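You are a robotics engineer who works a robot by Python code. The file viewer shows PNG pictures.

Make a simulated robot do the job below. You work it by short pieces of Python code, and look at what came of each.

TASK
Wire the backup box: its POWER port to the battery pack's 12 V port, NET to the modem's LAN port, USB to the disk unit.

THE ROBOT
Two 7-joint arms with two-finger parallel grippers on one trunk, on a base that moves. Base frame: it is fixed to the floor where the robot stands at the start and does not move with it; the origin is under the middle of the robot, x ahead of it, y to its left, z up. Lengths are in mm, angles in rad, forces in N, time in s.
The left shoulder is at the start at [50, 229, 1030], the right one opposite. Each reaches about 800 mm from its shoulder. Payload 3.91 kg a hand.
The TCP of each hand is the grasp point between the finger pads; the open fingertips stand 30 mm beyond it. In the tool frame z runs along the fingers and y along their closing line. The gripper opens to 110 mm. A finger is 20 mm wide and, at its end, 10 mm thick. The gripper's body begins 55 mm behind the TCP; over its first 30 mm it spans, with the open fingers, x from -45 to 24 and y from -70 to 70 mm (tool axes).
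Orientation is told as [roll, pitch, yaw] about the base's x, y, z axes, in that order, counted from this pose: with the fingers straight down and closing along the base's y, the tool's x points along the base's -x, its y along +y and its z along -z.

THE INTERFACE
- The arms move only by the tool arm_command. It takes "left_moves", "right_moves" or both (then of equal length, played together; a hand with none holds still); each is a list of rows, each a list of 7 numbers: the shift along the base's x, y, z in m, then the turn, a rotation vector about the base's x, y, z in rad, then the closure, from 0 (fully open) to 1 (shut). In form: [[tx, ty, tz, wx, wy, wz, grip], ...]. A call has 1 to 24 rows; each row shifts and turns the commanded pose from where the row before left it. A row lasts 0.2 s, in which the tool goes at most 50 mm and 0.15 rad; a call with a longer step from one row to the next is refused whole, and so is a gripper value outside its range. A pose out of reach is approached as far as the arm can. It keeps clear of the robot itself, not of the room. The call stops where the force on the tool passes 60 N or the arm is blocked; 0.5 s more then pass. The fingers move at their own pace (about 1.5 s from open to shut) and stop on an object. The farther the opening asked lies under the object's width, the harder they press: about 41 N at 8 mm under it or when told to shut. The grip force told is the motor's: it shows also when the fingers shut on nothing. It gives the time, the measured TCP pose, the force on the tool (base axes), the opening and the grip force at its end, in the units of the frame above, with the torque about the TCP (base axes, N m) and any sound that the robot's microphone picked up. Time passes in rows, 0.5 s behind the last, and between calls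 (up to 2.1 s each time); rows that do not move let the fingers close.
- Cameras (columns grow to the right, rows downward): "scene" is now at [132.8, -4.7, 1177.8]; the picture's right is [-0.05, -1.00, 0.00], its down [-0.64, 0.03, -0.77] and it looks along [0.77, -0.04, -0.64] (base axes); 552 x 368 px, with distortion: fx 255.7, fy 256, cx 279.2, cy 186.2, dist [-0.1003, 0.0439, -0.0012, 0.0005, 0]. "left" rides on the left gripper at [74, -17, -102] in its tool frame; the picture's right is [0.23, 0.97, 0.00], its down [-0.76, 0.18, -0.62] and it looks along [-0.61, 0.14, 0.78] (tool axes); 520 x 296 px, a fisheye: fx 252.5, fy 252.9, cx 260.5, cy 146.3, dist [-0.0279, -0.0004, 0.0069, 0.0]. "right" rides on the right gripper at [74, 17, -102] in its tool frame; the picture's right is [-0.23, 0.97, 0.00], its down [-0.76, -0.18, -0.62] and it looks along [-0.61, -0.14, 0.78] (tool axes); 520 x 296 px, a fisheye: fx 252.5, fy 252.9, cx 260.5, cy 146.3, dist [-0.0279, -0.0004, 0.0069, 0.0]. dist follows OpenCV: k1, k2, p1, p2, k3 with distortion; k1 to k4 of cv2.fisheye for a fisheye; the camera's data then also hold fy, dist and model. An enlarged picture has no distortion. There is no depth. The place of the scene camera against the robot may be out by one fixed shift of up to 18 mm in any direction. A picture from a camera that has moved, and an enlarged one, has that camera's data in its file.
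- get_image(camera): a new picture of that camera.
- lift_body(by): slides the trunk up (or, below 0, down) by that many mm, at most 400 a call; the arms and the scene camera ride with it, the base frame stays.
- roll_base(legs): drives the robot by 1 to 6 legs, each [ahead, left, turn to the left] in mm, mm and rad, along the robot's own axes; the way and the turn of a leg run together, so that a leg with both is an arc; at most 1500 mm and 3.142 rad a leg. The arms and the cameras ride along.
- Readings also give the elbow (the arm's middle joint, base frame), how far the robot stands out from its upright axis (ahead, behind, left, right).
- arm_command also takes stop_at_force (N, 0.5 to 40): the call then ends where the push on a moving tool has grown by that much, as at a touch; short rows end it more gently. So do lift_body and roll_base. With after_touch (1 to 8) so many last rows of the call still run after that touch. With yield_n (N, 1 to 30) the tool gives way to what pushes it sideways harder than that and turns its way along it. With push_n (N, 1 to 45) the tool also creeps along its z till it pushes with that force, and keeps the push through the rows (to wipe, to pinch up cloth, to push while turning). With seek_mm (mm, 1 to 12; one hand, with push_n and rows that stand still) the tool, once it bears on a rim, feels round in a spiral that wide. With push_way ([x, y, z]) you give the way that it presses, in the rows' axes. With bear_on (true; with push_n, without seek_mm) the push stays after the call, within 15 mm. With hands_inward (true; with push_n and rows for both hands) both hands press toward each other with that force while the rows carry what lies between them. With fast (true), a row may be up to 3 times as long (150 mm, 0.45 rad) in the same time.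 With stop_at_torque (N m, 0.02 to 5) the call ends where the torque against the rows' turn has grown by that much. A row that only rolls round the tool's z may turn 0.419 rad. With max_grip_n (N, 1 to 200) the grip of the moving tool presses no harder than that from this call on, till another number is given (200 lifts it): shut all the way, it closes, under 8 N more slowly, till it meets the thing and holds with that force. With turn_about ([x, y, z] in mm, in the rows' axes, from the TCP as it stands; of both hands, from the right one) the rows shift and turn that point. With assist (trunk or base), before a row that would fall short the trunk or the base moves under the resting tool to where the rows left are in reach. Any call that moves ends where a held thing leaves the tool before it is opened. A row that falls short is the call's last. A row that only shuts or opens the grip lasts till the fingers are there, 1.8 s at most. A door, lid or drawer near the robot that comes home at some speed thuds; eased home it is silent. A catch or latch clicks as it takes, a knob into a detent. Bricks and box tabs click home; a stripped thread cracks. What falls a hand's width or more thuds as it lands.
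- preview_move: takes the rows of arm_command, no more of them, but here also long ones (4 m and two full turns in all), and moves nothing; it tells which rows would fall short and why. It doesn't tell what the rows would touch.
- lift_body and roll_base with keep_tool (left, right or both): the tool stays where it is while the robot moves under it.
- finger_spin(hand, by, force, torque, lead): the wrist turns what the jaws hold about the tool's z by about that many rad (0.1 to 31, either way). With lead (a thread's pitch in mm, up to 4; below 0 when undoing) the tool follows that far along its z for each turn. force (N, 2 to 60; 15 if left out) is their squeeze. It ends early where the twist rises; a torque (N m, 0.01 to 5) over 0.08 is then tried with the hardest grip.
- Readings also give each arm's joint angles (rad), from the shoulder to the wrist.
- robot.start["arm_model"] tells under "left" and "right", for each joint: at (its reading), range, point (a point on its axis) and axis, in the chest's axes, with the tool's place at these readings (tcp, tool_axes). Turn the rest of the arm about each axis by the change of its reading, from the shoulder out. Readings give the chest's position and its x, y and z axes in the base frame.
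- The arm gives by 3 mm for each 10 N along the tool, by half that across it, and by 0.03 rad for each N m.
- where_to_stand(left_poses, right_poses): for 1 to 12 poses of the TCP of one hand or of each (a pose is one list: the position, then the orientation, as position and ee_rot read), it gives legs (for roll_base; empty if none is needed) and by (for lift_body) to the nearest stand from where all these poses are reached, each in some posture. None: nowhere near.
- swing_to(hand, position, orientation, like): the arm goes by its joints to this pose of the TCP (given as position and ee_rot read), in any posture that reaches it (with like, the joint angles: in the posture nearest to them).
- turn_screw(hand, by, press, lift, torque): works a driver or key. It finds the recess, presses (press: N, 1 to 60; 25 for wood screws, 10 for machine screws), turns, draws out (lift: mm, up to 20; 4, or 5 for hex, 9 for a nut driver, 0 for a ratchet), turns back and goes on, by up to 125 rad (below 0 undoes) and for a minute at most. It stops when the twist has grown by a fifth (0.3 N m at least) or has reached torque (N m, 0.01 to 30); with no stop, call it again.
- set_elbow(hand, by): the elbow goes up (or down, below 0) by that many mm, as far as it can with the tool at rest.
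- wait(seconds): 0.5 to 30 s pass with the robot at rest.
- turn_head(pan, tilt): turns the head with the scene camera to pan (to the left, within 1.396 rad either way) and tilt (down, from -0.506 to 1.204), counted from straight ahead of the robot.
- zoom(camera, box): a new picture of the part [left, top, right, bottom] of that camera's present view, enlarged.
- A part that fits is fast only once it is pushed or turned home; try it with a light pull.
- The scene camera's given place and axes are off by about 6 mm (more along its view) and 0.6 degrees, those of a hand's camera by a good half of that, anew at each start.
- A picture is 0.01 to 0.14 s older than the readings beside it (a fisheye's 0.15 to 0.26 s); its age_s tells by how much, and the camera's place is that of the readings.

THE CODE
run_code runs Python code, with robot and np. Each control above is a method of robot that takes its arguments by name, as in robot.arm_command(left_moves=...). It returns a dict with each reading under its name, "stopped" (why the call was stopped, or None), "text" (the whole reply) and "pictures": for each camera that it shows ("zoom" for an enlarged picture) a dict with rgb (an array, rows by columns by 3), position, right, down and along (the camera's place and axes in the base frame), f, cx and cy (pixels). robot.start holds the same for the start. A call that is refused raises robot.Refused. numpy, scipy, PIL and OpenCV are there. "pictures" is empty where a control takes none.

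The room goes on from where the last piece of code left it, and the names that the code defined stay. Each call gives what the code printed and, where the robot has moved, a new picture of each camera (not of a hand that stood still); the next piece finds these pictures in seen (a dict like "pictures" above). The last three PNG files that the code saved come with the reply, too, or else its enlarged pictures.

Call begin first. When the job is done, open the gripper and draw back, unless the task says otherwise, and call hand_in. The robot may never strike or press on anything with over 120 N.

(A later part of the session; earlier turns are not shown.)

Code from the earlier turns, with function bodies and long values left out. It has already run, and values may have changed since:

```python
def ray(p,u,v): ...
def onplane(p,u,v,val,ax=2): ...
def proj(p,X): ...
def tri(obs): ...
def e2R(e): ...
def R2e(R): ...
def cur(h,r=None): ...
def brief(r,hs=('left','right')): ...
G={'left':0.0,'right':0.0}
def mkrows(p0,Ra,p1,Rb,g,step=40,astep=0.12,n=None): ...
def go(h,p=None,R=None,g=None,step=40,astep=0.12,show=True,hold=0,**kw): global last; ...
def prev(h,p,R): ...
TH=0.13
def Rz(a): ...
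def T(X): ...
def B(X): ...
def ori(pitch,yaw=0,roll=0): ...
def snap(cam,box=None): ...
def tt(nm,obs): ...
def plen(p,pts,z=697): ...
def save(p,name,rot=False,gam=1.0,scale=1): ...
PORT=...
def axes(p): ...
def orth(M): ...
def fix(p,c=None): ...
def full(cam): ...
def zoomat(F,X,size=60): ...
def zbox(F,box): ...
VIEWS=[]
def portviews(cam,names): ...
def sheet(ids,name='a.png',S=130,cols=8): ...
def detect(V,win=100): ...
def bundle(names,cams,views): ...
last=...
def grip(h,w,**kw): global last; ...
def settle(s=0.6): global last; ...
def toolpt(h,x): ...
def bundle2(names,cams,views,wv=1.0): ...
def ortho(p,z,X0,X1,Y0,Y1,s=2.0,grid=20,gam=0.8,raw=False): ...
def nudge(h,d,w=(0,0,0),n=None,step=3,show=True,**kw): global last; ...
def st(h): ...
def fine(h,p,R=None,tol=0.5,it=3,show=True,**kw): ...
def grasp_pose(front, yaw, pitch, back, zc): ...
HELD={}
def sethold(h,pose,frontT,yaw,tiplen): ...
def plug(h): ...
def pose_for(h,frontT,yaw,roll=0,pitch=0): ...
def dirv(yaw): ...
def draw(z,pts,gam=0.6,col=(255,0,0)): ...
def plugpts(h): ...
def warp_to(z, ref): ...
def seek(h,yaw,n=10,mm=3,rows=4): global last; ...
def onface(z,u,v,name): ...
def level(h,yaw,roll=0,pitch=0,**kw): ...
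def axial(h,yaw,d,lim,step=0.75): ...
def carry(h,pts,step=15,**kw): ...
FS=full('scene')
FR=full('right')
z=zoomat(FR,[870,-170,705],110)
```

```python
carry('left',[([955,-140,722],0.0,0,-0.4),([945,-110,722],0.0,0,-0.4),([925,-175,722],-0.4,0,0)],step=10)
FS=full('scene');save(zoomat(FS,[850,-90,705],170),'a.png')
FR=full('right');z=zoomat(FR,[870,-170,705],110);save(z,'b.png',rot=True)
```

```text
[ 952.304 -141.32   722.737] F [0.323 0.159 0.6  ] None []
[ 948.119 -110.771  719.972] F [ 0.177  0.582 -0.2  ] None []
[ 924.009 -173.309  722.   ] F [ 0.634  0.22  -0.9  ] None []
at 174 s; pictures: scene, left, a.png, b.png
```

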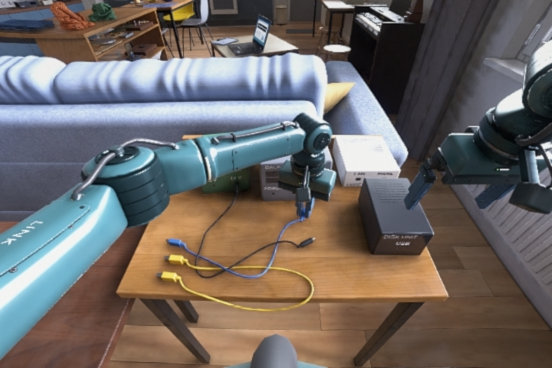

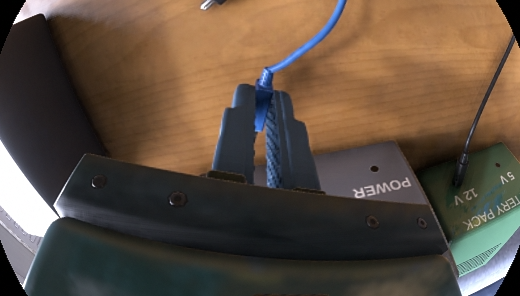

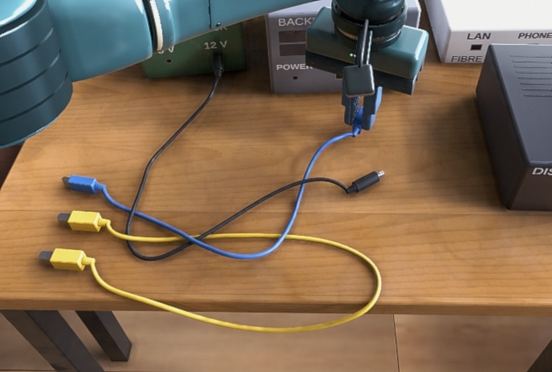

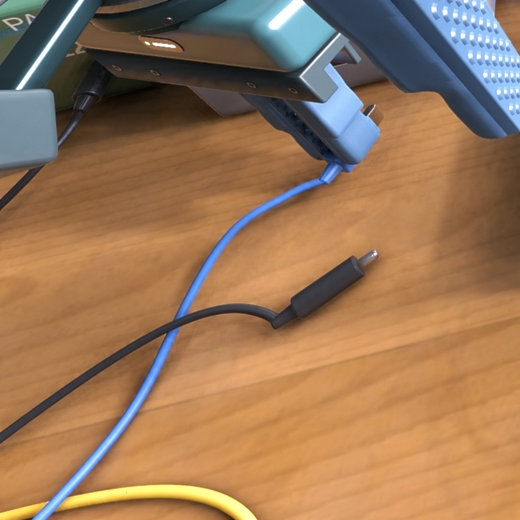

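```python
go('right',B([760,-470,950]),ori(-0.2,0.4),show=False)
p,R=pose_for('left',[922,-178,712],-0.4,0.75);prev('left',B(p),R)
carry('left',[([922,-178,722],-0.4,0.75)],step=10)
nudge('left',[0,0,-20],step=1.5,stop_at_force=3);print(plug('left')[0])
nudge('left',[0,0,1.8],show=False)
grip('left',13);st('left')
p,R=cur('left');nudge('left',T(-R[:,2]*25)+[0,0,2],step=4)
FL=full('left');save(zoomat(FL,[922,-178,705],90),'a.png',rot=True)
```

```text
every row is in reach
[ 922.004 -176.82   723.425] F [ 0.052  0.397 -0.3  ] None []
left T [ 914.751 -190.289  737.   ] e [ 0.546  0.004 -0.396] F [-0.25  -0.371 -0.3  ] tq [ 0.009 -0.011 -0.04 ] w 8.8 ff 40.5 | stopped: stopped in row 11 (left hand): the force on the tool changed by as much as was asked; the commanded pose now lies on the row's line, as far along as the tool got
  > stopped in row 11 (left hand): the force on the tool changed by as much as was asked; the commanded pose now lies on the row's line, as far along as the tool got
[ 920.823 -175.888  711.509]
left T [ 913.561 -190.133  739.2  ] e [ 0.549  0.003 -0.395] F [-0.181  0.931  1.5  ] tq [ 0.03  -0.004 -0.01 ] w 13.0 ff 1.0 | stopped: None
left T [ 913.561 -190.133  739.   ] e [ 0.55   0.004 -0.396] F [ 0.582 -0.177  2.8  ] tq [ 0.047 -0.026  0.   ] w 13.0 ff 0.8 | stopped: None
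  > left hand out of reach, approached as far as the arm can: row 1 (row 1: joint 2 at its end (1 is at the shoulder); short by 5.0 mm and 0.0 rad)
at 182 s; pictures: scene, right, left, a.png
```

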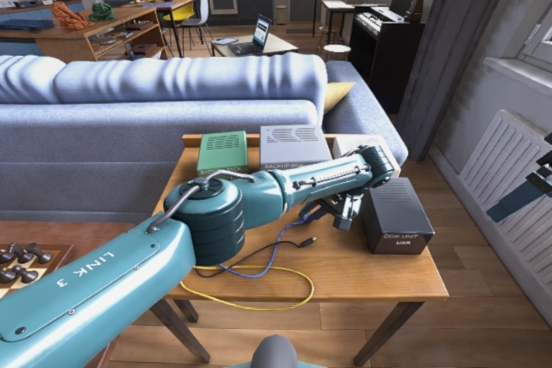

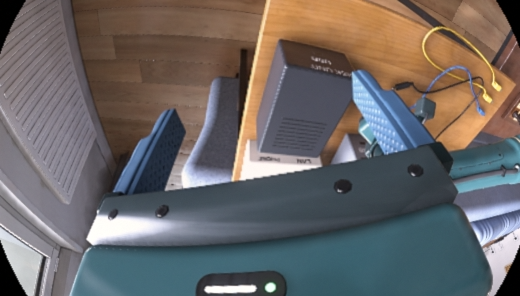

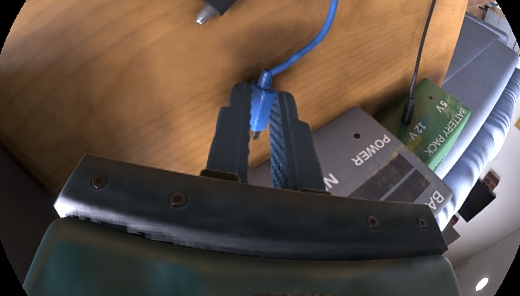

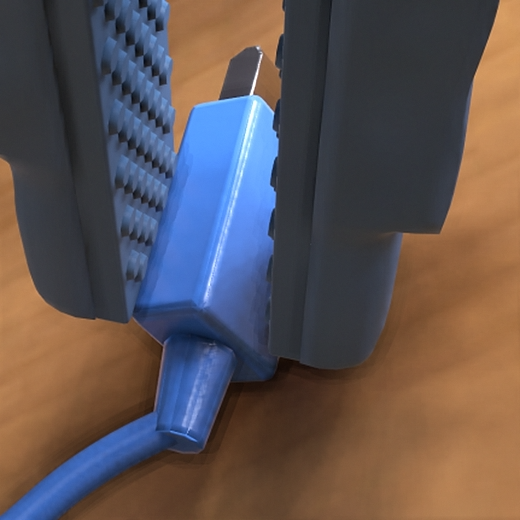

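```python
def notes():
    known=('time','left_','right_','trunk','robot x','stands','chest','head','at ','left joints','right joints')
    return [l for l in last['text'].split('\n') if not l.startswith(known)]
def carry(h,pts,step=15,**kw):
    for q in pts:
        p,R=pose_for(h,*q);go(h,B(p),R,step=step,astep=0.1,show=False,**kw)
        print(plug(h)[0],'e',R2e(Rz(-TH)@cur(h)[1]),'F',T(last[h+'_force']),notes())
        if last['stopped']:break
grip('left',0);st('left')
carry('left',[([920,-168,725],-0.3,0.3)],step=4)
carry('left',[([920,-168,728],0.1,0.0)],step=6)
brief(last,('left',))
p,R=pose_for('left',[920,-170,712],0.1,-0.85);prev('left',B(p),R)
FL=full('left');save(zoomat(FL,plug('left')[0],80),'a.png',rot=True)
```

```text
left T [ 913.97  -192.405  740.7  ] e [ 0.554  0.    -0.409] F [-1.134 -0.961  9.6  ] tq [ 0.081 -0.071  0.   ] w 0.0 ff 31.9 | stopped: None
[ 921.372 -165.975  720.21 ] e [ 0.293  0.011 -0.288] F [0.25  0.371 0.2  ] []
[ 919.365 -168.4    728.201] e [-0.009 -0.002  0.1  ] F [-1.03  -0.168  0.8  ] []
t 185.5 stopped: None
  left [933.2 -47.7 758.1] [-0.009 -0.002  0.23 ] F [-1.  -0.3  0.8] T [-0.01 -0.01  0.01] w 0.0 ff 31.9
     q [ 1.201 -0.051 -1.211  1.038  1.063 -1.676  1.089] elbow [722.3 169.4 924.7]
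  > left joints allow a turn about the tool's z of: [4.014, -2.269]
every row is in reach
at 185 s; pictures: scene, left, a.png
```

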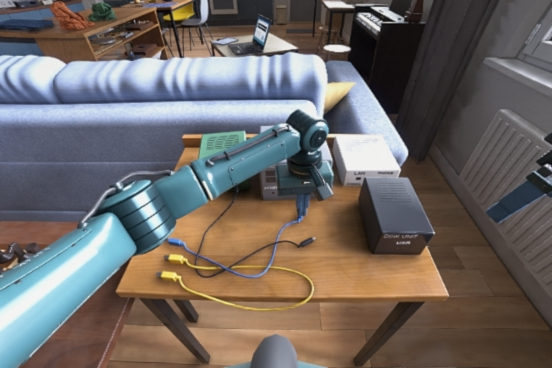

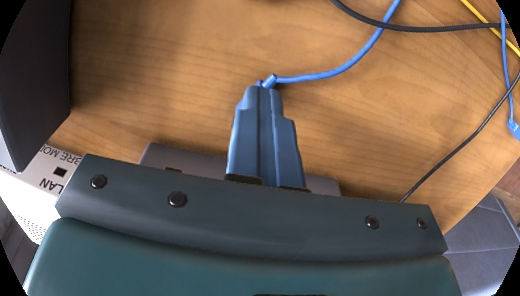

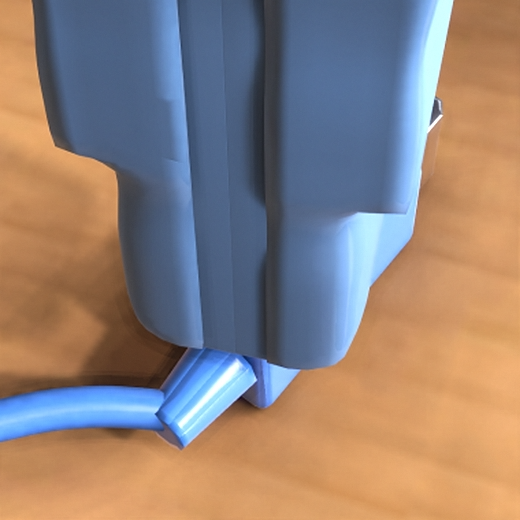

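```python
G['left']=1-30/110
fine('left',[915,-170,785],ori(0,-0.3),it=1);settle()
FL=full('left');z=zoomat(FL,[900,-175,710],130)
save(ortho(z,717,840,950,-230,-120,6,10),'a.png')
```

```text
left T [ 914.089 -169.124  783.9  ] e [ 0.007  0.006 -0.299] F [ 0.668 -0.289 -0.1  ] tq [-0.006 -0.05  -0.01 ] w 30.1 ff 0.1 | stopped: None
at 188 s; pictures: scene, left, a.png
```

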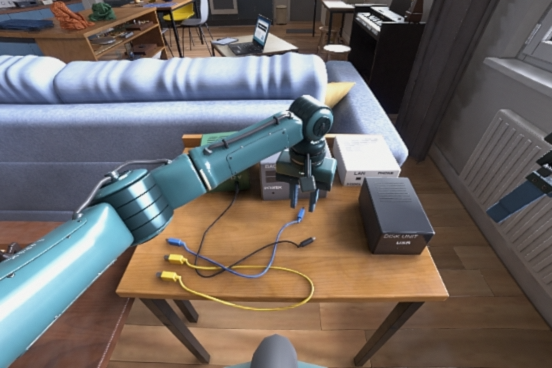

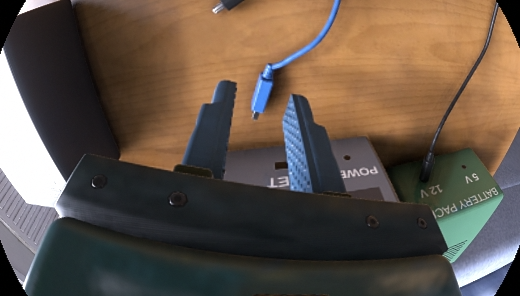

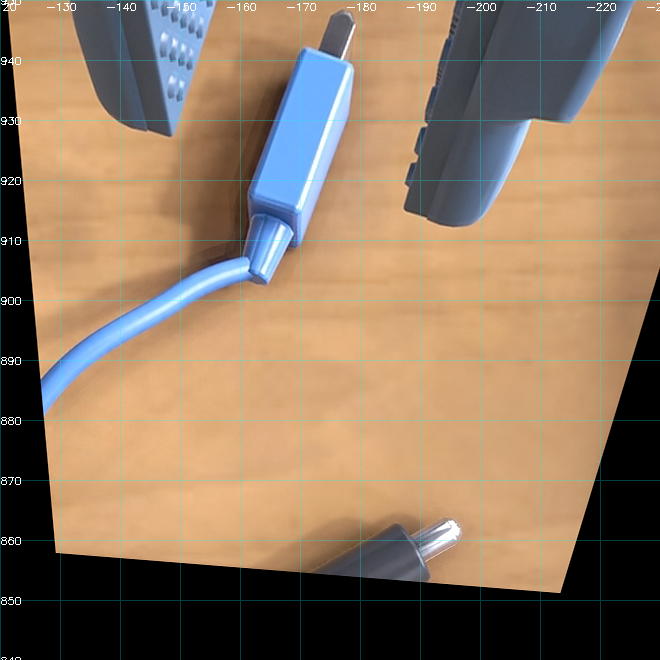

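```python
def pick_edge(h,c,yaw,zc,tipz=706,w=30):
    G[h]=1-w/110;Rg=ori(0,yaw);pg=np.array([c[0],c[1],tipz+30.])
    fine(h,pg+[0,0,18],Rg,it=2,step=10,show=False)
    fine(h,pg,Rg,it=2,step=3,stop_at_force=4)
    if last['stopped']:return
    grip(h,0);settle();st(h)
    PG=cur(h);p=T(PG[0]);sethold(h,PG,[p[0],p[1],zc],yaw,0)
    nudge(h,[0,0,18],step=6,stop_at_force=5)
pick_edge('left',[928.7,-170.1],-0.353,708.7,707)
carry('left',[([916,-172,728],0.1,0.0),([916,-172,726],0.1,-0.85)],step=8)
nudge('left',[0,0,-22],step=1.5,stop_at_force=3);print(plug('left')[0])
FL=full('left');save(zoomat(FL,plug('left')[0],80),'a.png',rot=True)
```

```text
left T [ 930.304 -168.521  736.6  ] e [ 0.    -0.003 -0.357] F [ 0.026  0.198 -0.5  ] tq [ 0.009 -0.011  0.   ] w 30.1 ff 0.1 | stopped: None
left T [ 930.304 -168.521  736.6  ] e [ 0.    -0.001 -0.348] F [-0.203 -0.78   0.8  ] tq [-0.01   0.001 -0.03 ] w 8.7 ff 41.3 | stopped: None
left T [ 929.036 -168.961  754.6  ] e [ 0.    -0.001 -0.348] F [-0.336 -0.259  0.1  ] tq [ 0.01  -0.001  0.   ] w 8.7 ff 41.0 | stopped: None
[ 915.518 -173.86   728.901] e [0.001 0.005 0.098] F [0.362 0.457 0.2  ] []
[ 916.269 -170.238  725.524] e [-0.847  0.002  0.11 ] F [-0.884 -0.59   0.1  ] []
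left T [ 912.625 -149.469  732.5  ] e [-0.845  0.001  0.114] F [0.647 0.319 1.6  ] tq [ 0.005 -0.041  0.03 ] w 8.7 ff 40.9 | stopped: stopped in row 12 (left hand): the force on the tool changed by as much as was asked; the commanded pose now lies on the row's line, as far along as the tool got
  > stopped in row 12 (left hand): the force on the tool changed by as much as was asked; the commanded pose now lies on the row's line, as far along as the tool got
[ 914.952 -170.207  713.982]
at 201 s; pictures: scene, left, a.png
```

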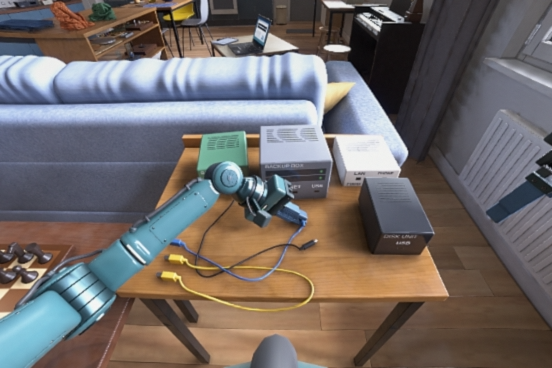

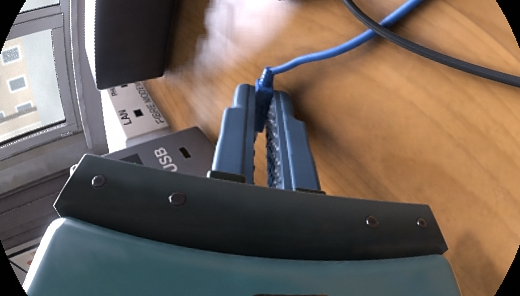

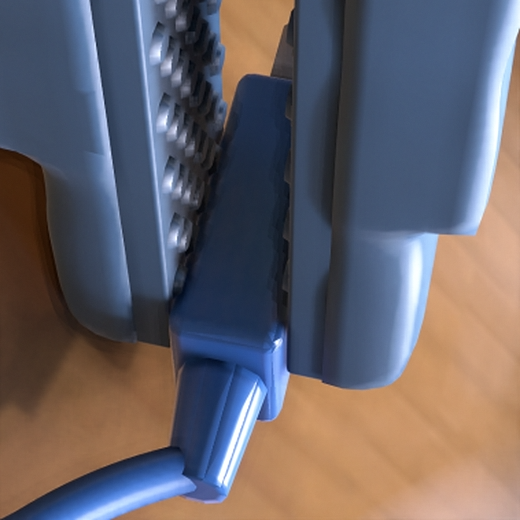

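```python
nudge('left',[0,0,2.6],show=False)
grip('left',13);st('left')
nudge('left',[-3,30,3],step=3)
FL=full('left');save(zoomat(FL,[915,-168,705],90),'a.png',rot=True)
```

```text
left T [ 915.237 -150.314  733.   ] e [-0.845  0.001  0.114] F [-0.052 -0.397  0.   ] tq [-0.011 -0.009  0.03 ] w 12.5 ff 0.1 | stopped: None
left T [ 910.87 -119.69  734.4 ] e [-0.845  0.001  0.114] F [ 0.91   0.789 -0.5  ] tq [-0.011 -0.009  0.01 ] w 12.5 ff 0.1 | stopped: None
at 205 s; pictures: scene, left, a.png
```

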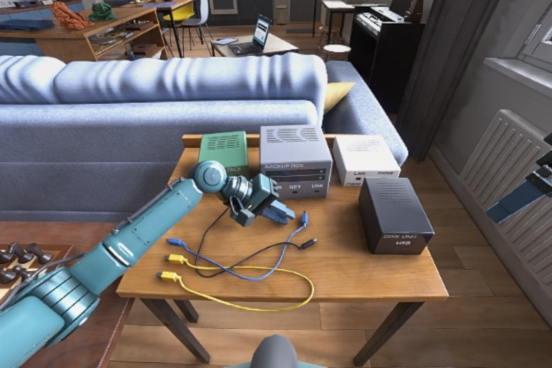

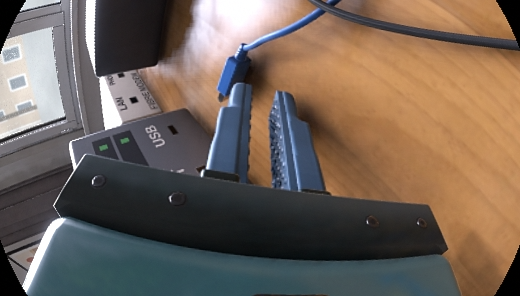

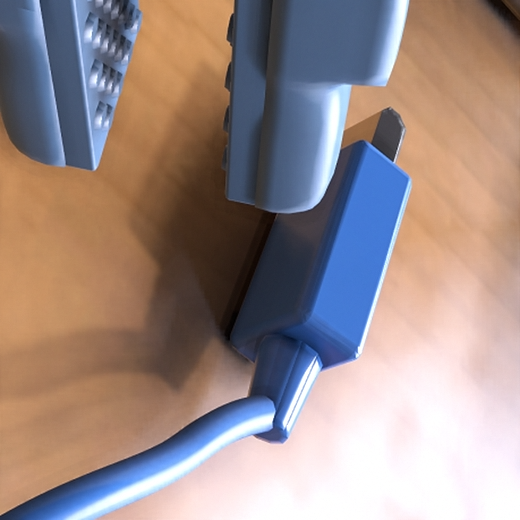

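```python
nudge('left',[0,0,40],step=10,show=False)
G['left']=1-44/110
fine('left',[912,-170,785],ori(0,0),it=1);settle()
FL=full('left');z=zoomat(FL,[905,-175,710],130)
save(ortho(z,717,850,950,-230,-120,6,10),'a.png')
```

```text
left T [ 910.589 -167.356  786.9  ] e [-0.007  0.004 -0.003] F [-0.086  0.112 -0.4  ] tq [-0.009  0.011  0.01 ] w 43.4 ff 0.0 | stopped: None
at 209 s; pictures: scene, left, a.png
```

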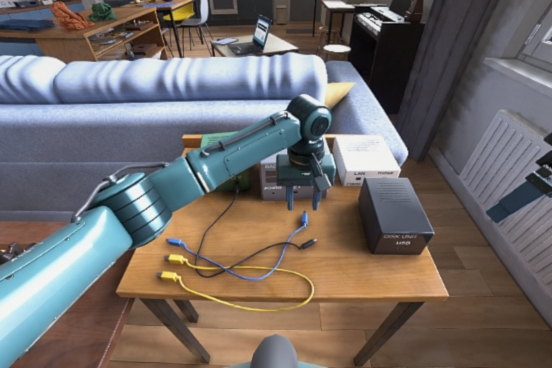

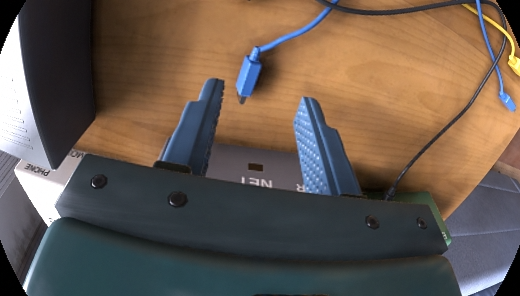

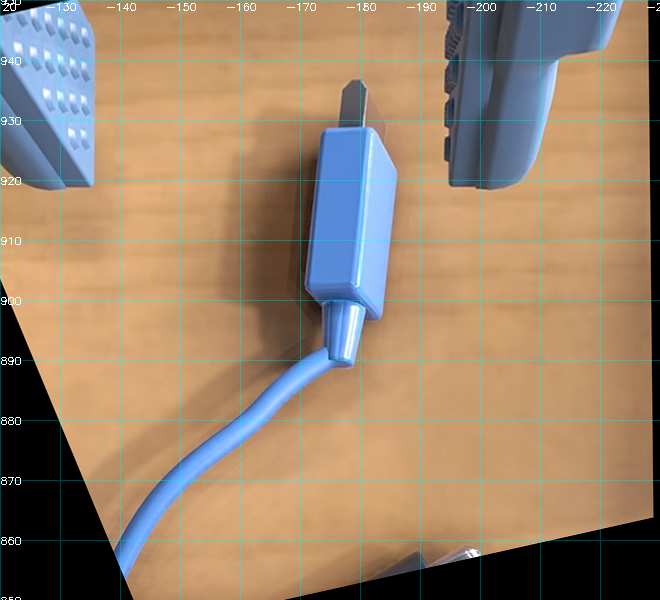

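```python
Rg=ori(0,-0.09)
fine('left',[915,-168,755],Rg,it=2,show=False)
fine('left',[915,-168,741],Rg,it=2,step=3,stop_at_force=3)
ims=[]
for k in range(3):
    nudge('left',[0.9,10,0],step=1.5,stop_at_force=5)
    FL=full('left');ims.append(zoomat(FL,[915,-170,708],90)['rgb'][::-1,::-1])
save(np.hstack(ims),'a.png',gam=0.7,scale=0.7)
```

```text
left T [ 915.823 -167.435  739.8  ] e [ 0.003 -0.001 -0.087] F [-0.203 -0.78  -0.3  ] tq [-0.027  0.024  0.03 ] w 43.4 ff 0.0 | stopped: None
left T [ 915.981 -156.967  740.9  ] e [ 0.001 -0.004 -0.089] F [ 0.091  0.694 -0.4  ] tq [-0.003 -0.02   0.   ] w 43.4 ff 0.2 | stopped: None
left T [ 915.721 -148.159  739.8  ] e [ 0.001 -0.005 -0.089] F [-0.237 -0.272 -0.1  ] tq [ 0.028 -0.014  0.01 ] w 43.4 ff 0.1 | stopped: None
left T [ 917.47  -137.092  741.5  ] e [ 0.001 -0.004 -0.089] F [-0.172  0.224  0.1  ] tq [-0.024 -0.027  0.   ] w 43.4 ff 0.4 | stopped: None
at 218 s; pictures: scene, left, a.png
```

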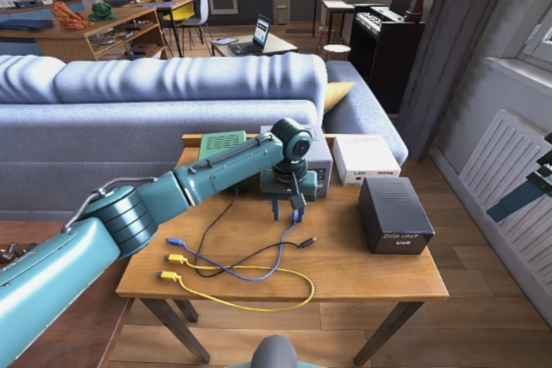

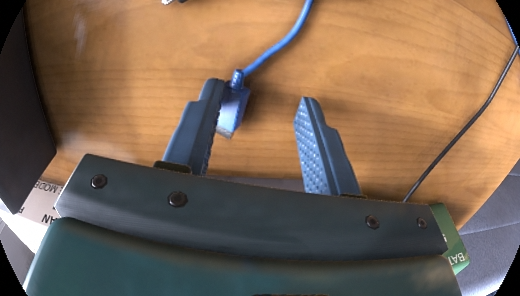

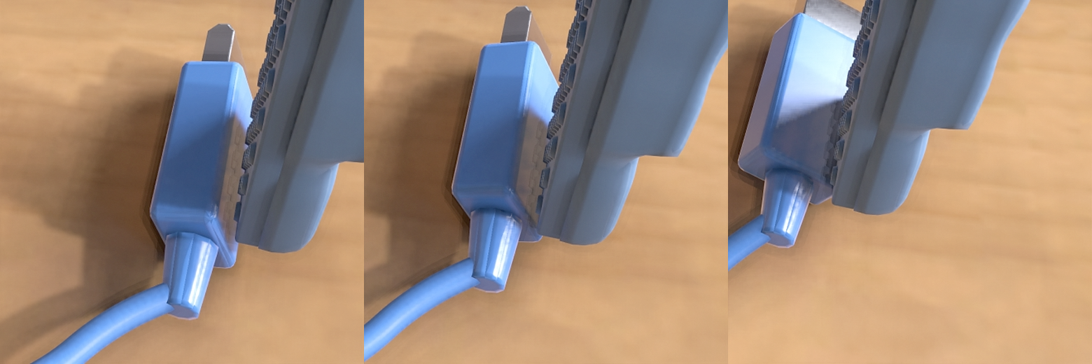

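```python
ims=[]
nudge('left',[0.7,8,0],step=1.5,stop_at_force=5)
FL=full('left');ims.append(zoomat(FL,[917,-150,706],90)['rgb'][::-1,::-1])
nudge('left',[0,0,15],step=3)
FL=full('left');ims.append(zoomat(FL,[917,-150,706],90)['rgb'][::-1,::-1])
fine('left',[912,-150,785],ori(0,0),it=1);settle(2)
FL=full('left');z=zoomat(FL,[912,-150,706],110);ims.append(z['rgb'][::-1,::-1])
save(np.hstack(ims),'a.png',gam=0.7,scale=0.7)
```

```text
left T [ 918.86  -130.315  740.9  ] e [ 0.001 -0.002 -0.088] F [-0.772 -0.504 -0.4  ] tq [-0.02   0.003  0.03 ] w 43.5 ff 0.6 | stopped: None
left T [ 917.938 -128.884  757.5  ] e [ 0.001 -0.002 -0.088] F [-0.384  0.151  0.2  ] tq [-0.011 -0.009  0.01 ] w 43.4 ff 0.1 | stopped: None
left T [ 909.547 -147.553  785.   ] e [-0.003 -0.001  0.003] F [ 0.345 -0.448 -0.6  ] tq [-0.011 -0.009 -0.01 ] w 43.4 ff 0.0 | stopped: None
at 223 s; pictures: scene, left, a.png
```

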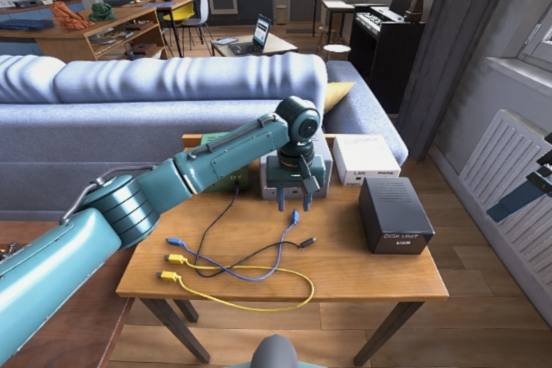

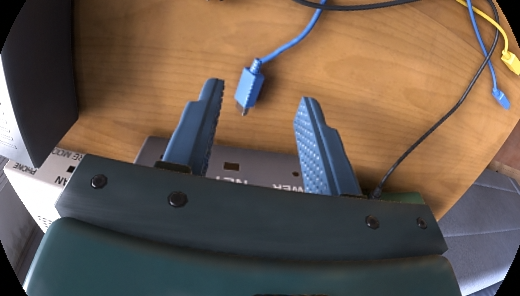

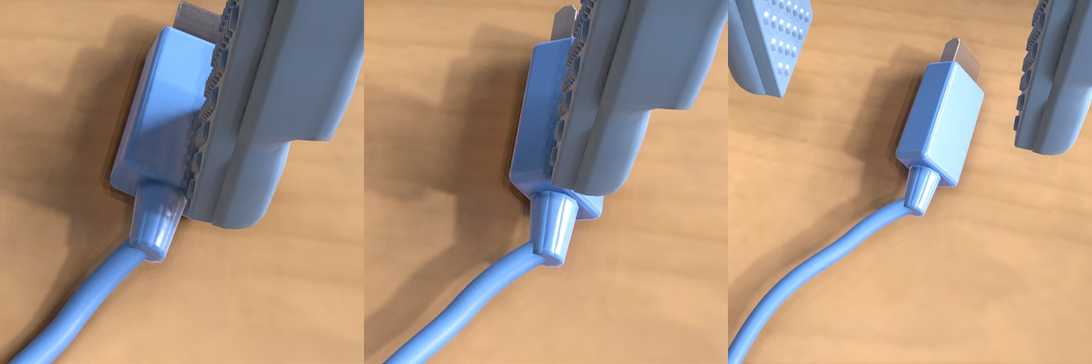

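```python
G['left']=1-30/110
fine('left',[855,-170,790],ori(-0.15,-1.05),it=1);settle()
FL=full('left');z=zoomat(FL,[855,-172,706],110)
save(ortho(z,706,810,900,-220,-120,7,10),'a.png')
```

```text
left T [ 856.821 -171.319  789.5  ] e [ 0.002 -0.15  -1.054] F [-0.315 -0.866  0.3  ] tq [-0.021 -0.007  0.   ] w 29.5 ff 0.1 | stopped: None
at 226 s; pictures: scene, left, a.png
```

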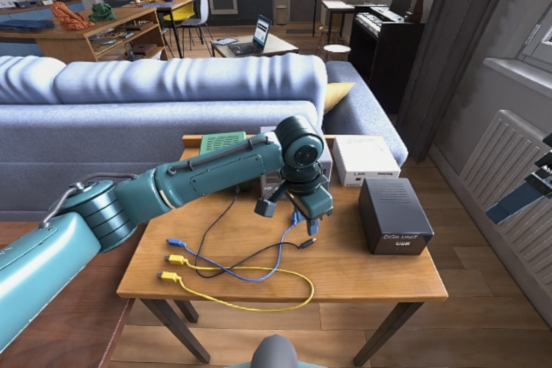

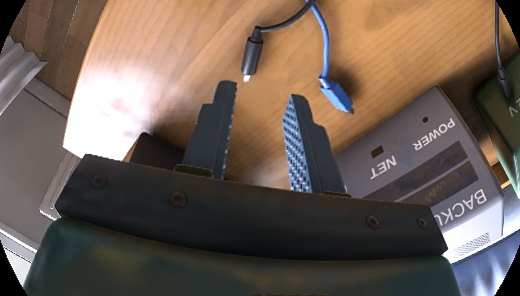

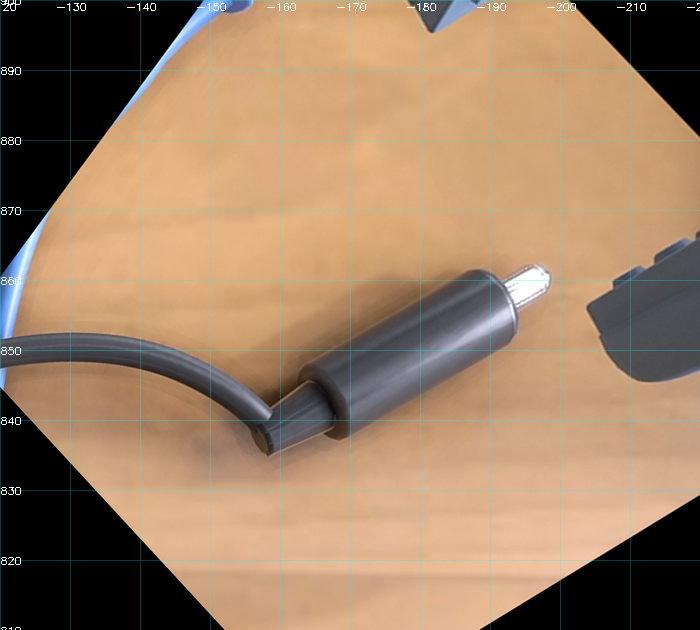

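```python
pg,Rg=grasp_pose([856.4,-189.5],-1.053,0.5,23,701.0);G['left']=1-26/110
fine('left',pg+[0,0,20],Rg,it=2,step=15,show=False)
fine('left',pg+[0,0,6],Rg,it=2,step=8,show=False)
fine('left',pg,Rg,it=3,step=2,stop_at_force=4)
grip('left',0);settle();st('left')
PG=cur('left');p=T(PG[0]);nrm=dirv(-1.053+np.pi/2);fr=np.array([856.4,-189.5,706]);fr=fr+nrm*((p-fr)@nrm)
sethold('left',PG,fr,-1.053,10);print(HELD['left']['o'])
F=full('left');Zg=zoomat(F,fr-8*dirv(-1.053),80);save(Zg,'a.png',rot=True,gam=0.6)
nudge('left',[0,0,35],step=6,stop_at_force=5)
tgt=np.array([983.3,-102.5,731.5])
carry('left',[([880,-150,750],-0.6),([925,-106,745],0.057),(tgt-35*dirv(0.057),0.057)])
```

```text
left T [ 841.794 -165.925  733.1  ] e [ 0.004 -0.503 -1.055] F [-0.548 -0.332  0.5  ] tq [ 0.01  -0.001 -0.03 ] w 25.9 ff 0.1 | stopped: None
left T [ 841.807 -165.826  733.   ] e [ 0.004 -0.503 -1.055] F [ 0.034 -0.509 -0.6  ] tq [-0.02   0.003  0.01 ] w 10.6 ff 41.4 | stopped: None
[-11.336  -0.093  37.054]
left T [ 842.867 -164.654  765.9  ] e [ 0.004 -0.503 -1.055] F [0.263 0.47  0.   ] tq [-0.02   0.003 -0.04 ] w 10.6 ff 41.7 | stopped: None
[ 877.946 -150.062  749.317] e [ 0.003 -0.5   -0.602] F [-0.336 -0.259  0.3  ] []
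[ 926.799 -105.122  747.085] e [ 0.012 -0.506  0.06 ] F [ 0.328  0.966 -1.1  ] []
[ 946.329 -105.362  729.8  ] e [ 0.005 -0.503  0.055] F [ 0.574  0.53  -0.9  ] []
at 239 s; pictures: scene, left, a.png
```

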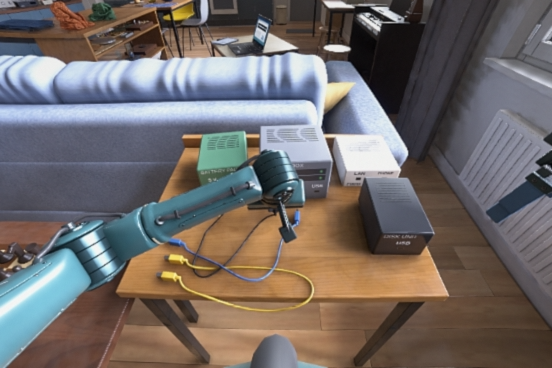

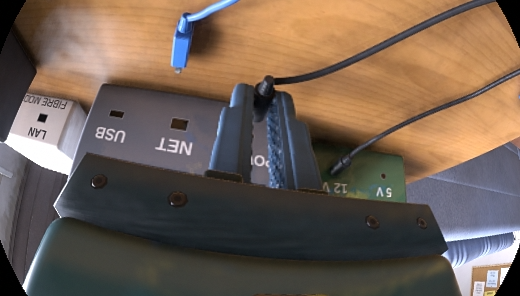

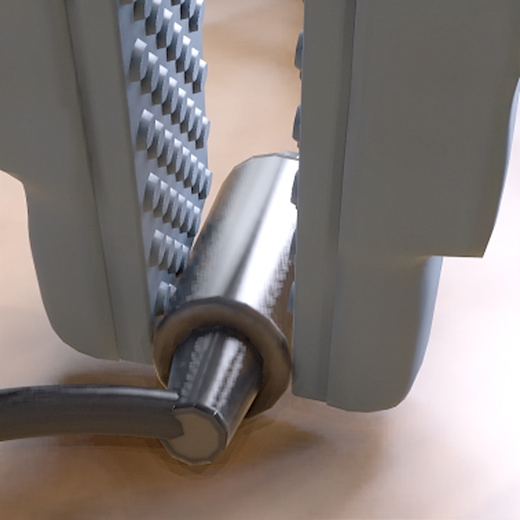

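```python
G['right']=1-80/110
go('right',B([850,-300,900]),ori(-0.6,1.0),show=False)
go('right',B([880,-240,810]),ori(-0.65,1.05),show=False);st('right')
p,R=pose_for('left',tgt-16*dirv(0.057),0.057);fine('left',p,R,step=3,stop_at_force=3);settle()
def sideview(cam,h,name,tails=(38,28),size=42,scale=2):
    F=full(cam);o,A=plug(h);z=zoomat(F,o-5*A[:,0],size)
    pts=[o+HELD[h]['tip']*A[:,0],np.array(PORT[name])]+[o-t*A[:,0] for t in tails]
    save(draw(z,pts,gam=0.55),'a.png',rot=True,scale=scale)
    dist=np.linalg.norm(T(z['position'])-o)
    print('front',o,'px/mm',z['f']*scale/dist,'pic right',-T(z['right']),'pic down',-T(z['down']))
    print([ (np.array([519,519])-proj(fix(z),B(X))+0.5)*scale for X in pts]);return z
z=sideview('right','left','POWER')
```

```text
right T [ 831.806 -333.343  897.9  ] e [ 0.029 -0.501  0.803] F [-0.496  0.065  0.   ] tq [-0.011 -0.009 -0.02 ] w 80.0 ff 0.0 | stopped: None
  > right hand out of reach, approached as far as the arm can: row 2 (row 2: joint 7 at its end (1 is at the shoulder); short by 34.0 mm and 0.087 rad)
left T [ 940.429 -104.191  759.3  ] e [ 0.003 -0.503  0.055] F [-0.587 -0.629  0.1  ] tq [-0.004 -0.03   0.   ] w 10.6 ff 41.7 | stopped: None
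front [ 968.279 -102.657  732.3  ] px/mm 8.895136189428976 pic right [ 0.572 -0.809 -0.133] pic down [-0.397 -0.132 -0.908]
[array([614.453, 418.538]), array([649.2 , 407.32]), array([297.659, 666.002]), array([368.351, 610.781])]
at 246 s; pictures: scene, right, left, a.png
```

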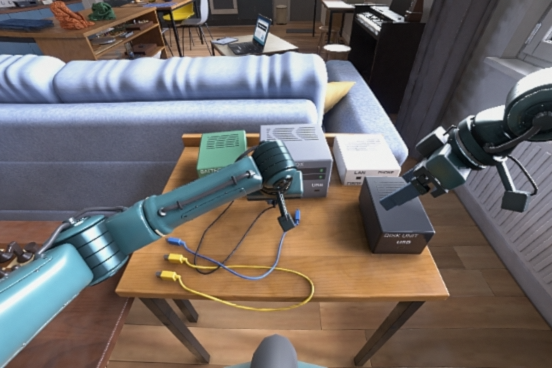

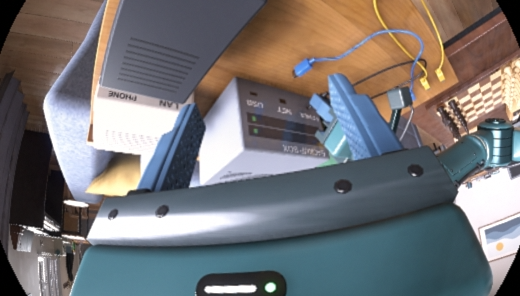

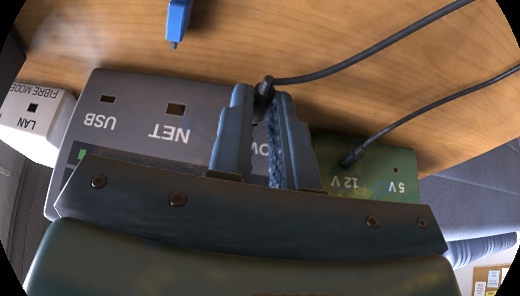

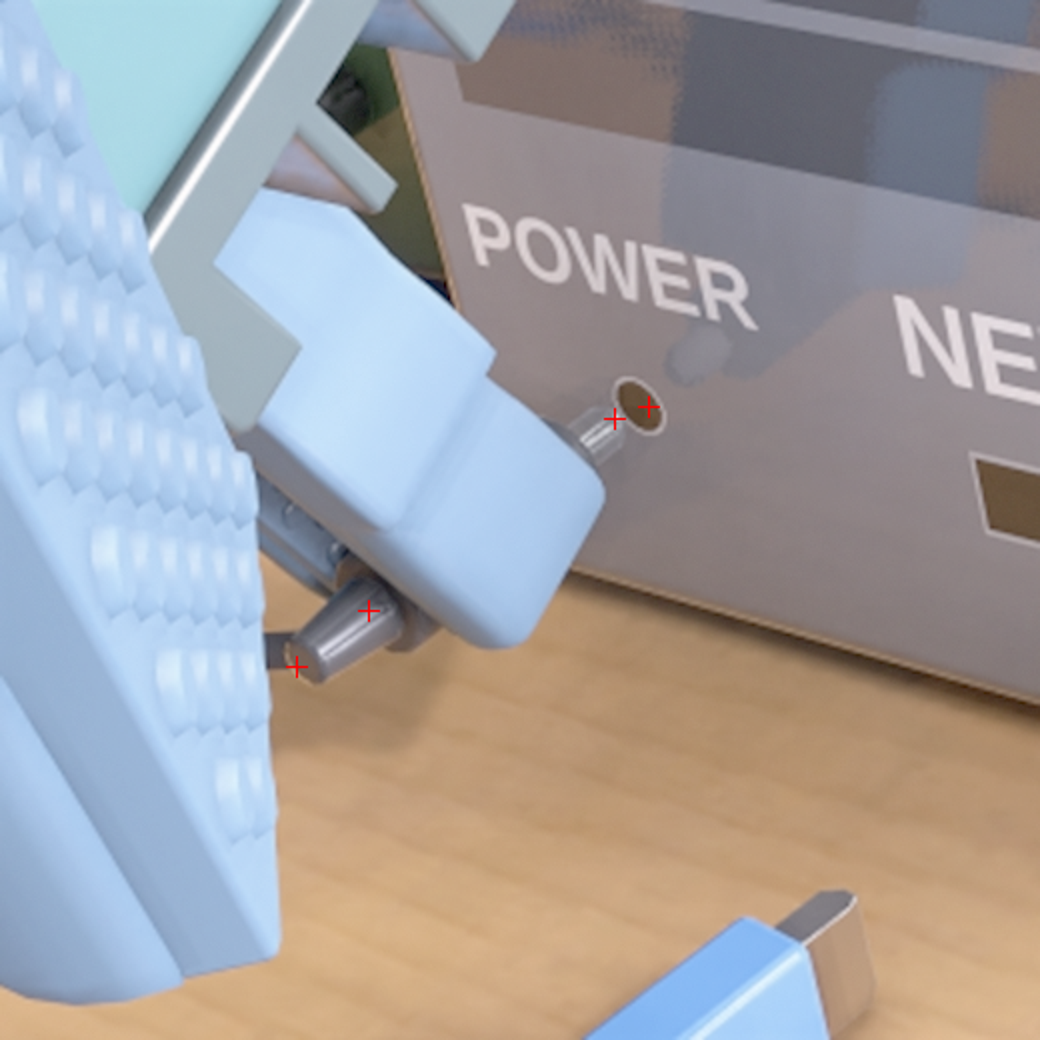

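```python
FL=full('left');V=dict(z=zoomat(FL,PORT['NET'],80),name='NET');detect(V,100);dn=onface(V['z'],*V['uv'],'NET')-np.array(PORT['NET']);print('NET seen off by',dn)
t2=np.array(PORT['POWER'])+[0,dn[1],0];t2[2]=731.7
p,R=pose_for('left',t2-14*dirv(0.057),0.057);fine('left',p,R,step=3,tol=0.4)
for k in range(6):
    axial('left',0.057,2.5,6,step=0.8)
    if last['stopped']:break
z=sideview('right','left','POWER',scale=1.5)
```

```text
NET seen off by [ 0.034 -0.592 -0.908]
left T [ 941.843 -104.174  760.   ] e [ 0.003 -0.503  0.055] F [1.117 0.056 0.5  ] tq [-0.007  0.021 -0.06 ] w 11.0 ff 41.2 | stopped: None
front [ 970.99  -103.516  733.2  ] axis [ 0.998  0.056 -0.   ] F [ 0.964 -0.284 -1.4  ] [] None
front [ 973.646 -102.191  731.372] axis [ 0.998  0.058 -0.001] F [-0.786  0.149 -0.9  ] [] None
front [ 974.507 -101.176  731.317] axis [ 0.998  0.061 -0.003] F [-4.793  2.637  0.   ] [] None
front [ 975.926 -102.891  732.124] axis [ 0.998  0.058 -0.01 ] F [-7.454  2.021 -1.3  ] [] None
front [ 976.546 -101.586  730.787] axis [ 0.998  0.06  -0.015] F [-10.006   4.132  -0.5  ] [] None
front [ 981.202 -101.543  731.887] axis [ 0.998  0.058 -0.015] F [-9.438  2.295 -1.7  ] ['heard: snap'] None
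front [ 981.202 -101.543  731.887] px/mm 6.5498243418864375 pic right [ 0.572 -0.809 -0.132] pic down [-0.397 -0.132 -0.908]
[array([455.971, 323.483]), array([425.815, 357.269]), array([228.872, 496.208]), array([279.495, 457.706])]
at 255 s; pictures: scene, left, a.png
```

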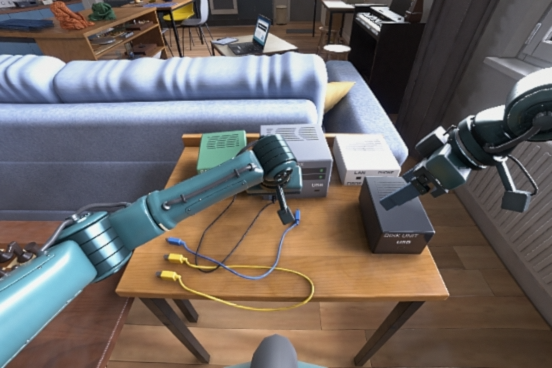

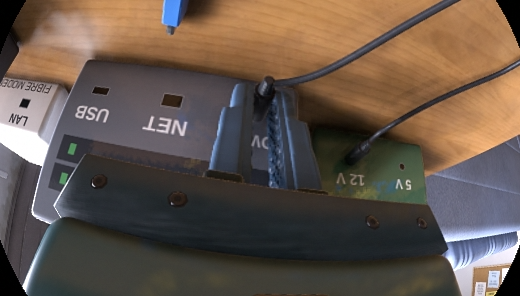

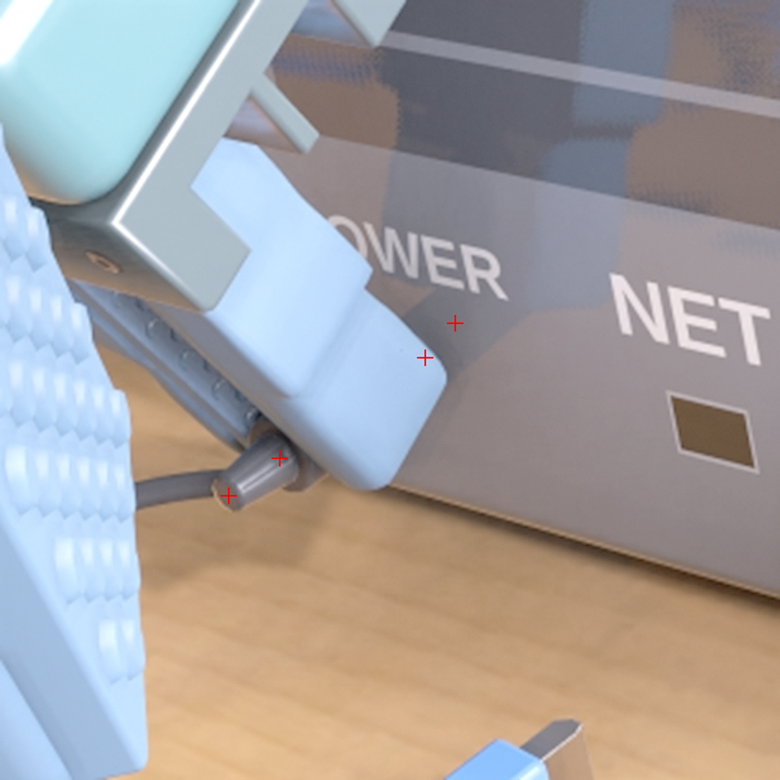

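```python
def fx(h,yaw):return (Rz(-yaw)@T(last[h+'_force']))[0]
def pulltest(h,yaw,lim=2.0):
    for k in range(12):
        axial(h,yaw,-1.2,30)
        if fx(h,yaw)>lim:break
axial('left',0.057,1.0,8);axial('left',0.057,1.0,8)
pulltest('left',0.057)
```

```text
front [ 982.73  -100.945  731.641] axis [ 0.998  0.061 -0.013] F [-10.683   3.243  -0.5  ] [] None
front [ 982.829 -100.949  731.642] axis [ 0.998  0.06  -0.013] F [-12.882   3.455  -0.8  ] [] None
front [ 982.722 -100.992  731.532] axis [ 0.998  0.06  -0.017] F [-11.082   3.827  -1.9  ] [] None
front [ 982.763 -101.036  731.569] axis [ 0.998  0.058 -0.012] F [-6.323  2.621 -3.1  ] [] None
front [ 982.828 -101.033  731.634] axis [ 0.998  0.059 -0.006] F [-3.497  2.494 -2.5  ] [] None
front [ 982.721 -101.024  731.506] axis [ 0.998  0.057 -0.007] F [-0.648  1.955 -2.1  ] [] None
front [ 982.769 -101.064  731.572] axis [ 0.998  0.058 -0.001] F [ 4.732  1.344 -3.   ] [] None
at 259 s; pictures: scene
```

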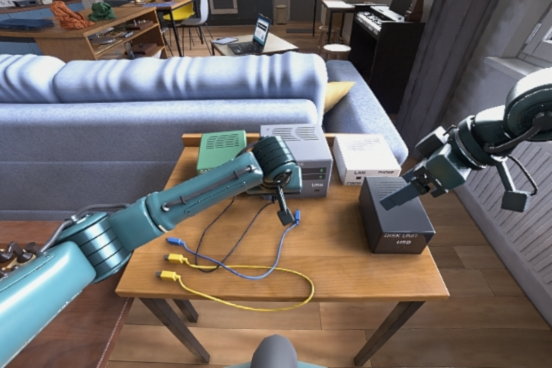

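```python
axial('left',0.057,1.5,8)
grip('left',28);st('left')
p,R=cur('left');nudge('left',T(-R[:,2]*45),step=5,stop_at_force=5)
go('left',B([850,0,870]),ori(0.15,0),g=0,show=False,hold=3);settle()
FR=full('right');save(zoomat(FR,[965,-103,731],42),'a.png',rot=True,gam=0.6)
go('left',B([820,230,900]),ori(0,0),show=False,hold=1);settle()
FS=full('scene');Zs=zoomat(FS,[860,-90,705],200);save(Zs,'b.png')
```

```text
front [ 982.769 -101.064  731.672] axis [ 0.998  0.058 -0.001] F [ 1.84   2.196 -2.2  ] [] None
left T [ 953.798 -104.527  761.   ] e [ 0.004 -0.503  0.056] F [-0.297  0.039  0.5  ] tq [ 0.    0.   -0.01] w 27.6 ff 0.1 | stopped: None
left T [ 931.388 -103.917  800.2  ] e [ 0.004 -0.502  0.06 ] F [-0.004  1.513  0.   ] tq [ 0.009 -0.011 -0.01 ] w 27.6 ff 0.1 | stopped: None
at 268 s; pictures: scene, left, a.png, b.png
```

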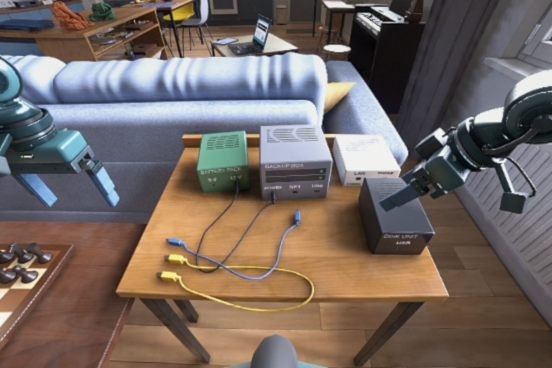

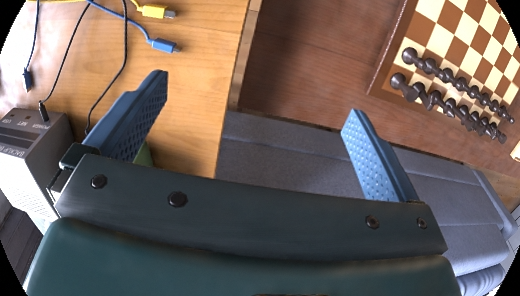

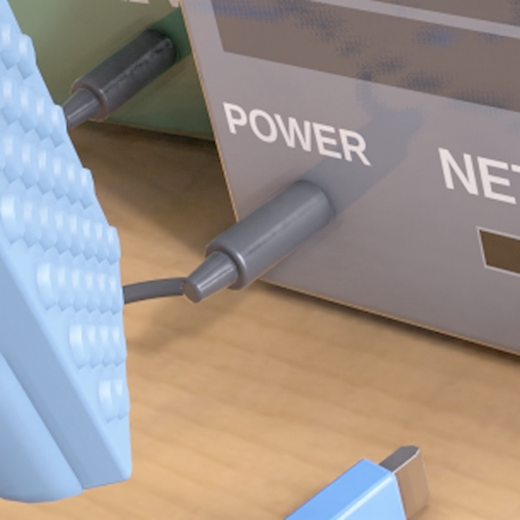

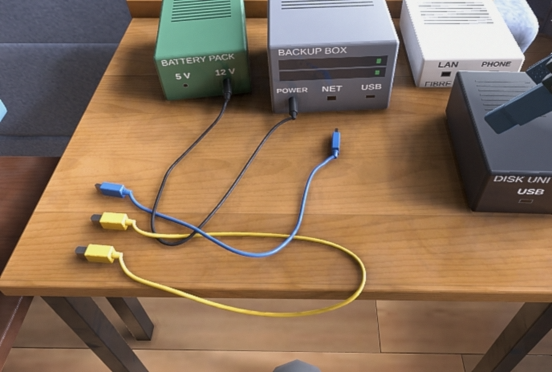

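```python
G['right']=0
go('right',B([900,-330,900]),ori(-0.1,0.1),show=False)
fine('right',[1010,-320,880],ori(0.0,0),it=1);settle()
FR=full('right');Zm1=zoomat(FR,[1015,-340,740],150)
save(ortho(Zm1,776,940,1100,-450,-260,4,10),'a.png');save(ortho(Zm1,704,940,1100,-450,-260,4,10),'b.png')
PORT['PHONE']=[1040,-400,730];n2=len(VIEWS);portviews('right',['LAN','PHONE'])
fine('right',[1000,-270,880],ori(0.0,-0.6),it=1);settle()
FR=full('right');Zm2=zoomat(FR,[1015,-340,740],150);portviews('right',['LAN','PHONE'])
save(Zm2,'c.png',rot=True)
```

```text
right T [1011.846 -320.071  881.9  ] e [ 0.007 -0.002  0.002] F [0.448 0.345 0.6  ] tq [ 0.026 -0.034 -0.01 ] w 109.9 ff 0.0 | stopped: None
right T [ 998.669 -268.124  879.8  ] e [ 0.002  0.006 -0.603] F [-0.5   -0.741  0.1  ] tq [-0.02   0.003  0.   ] w 109.9 ff 0.0 | stopped: None
at 273 s; pictures: scene, right, a.png, b.png, c.png
```

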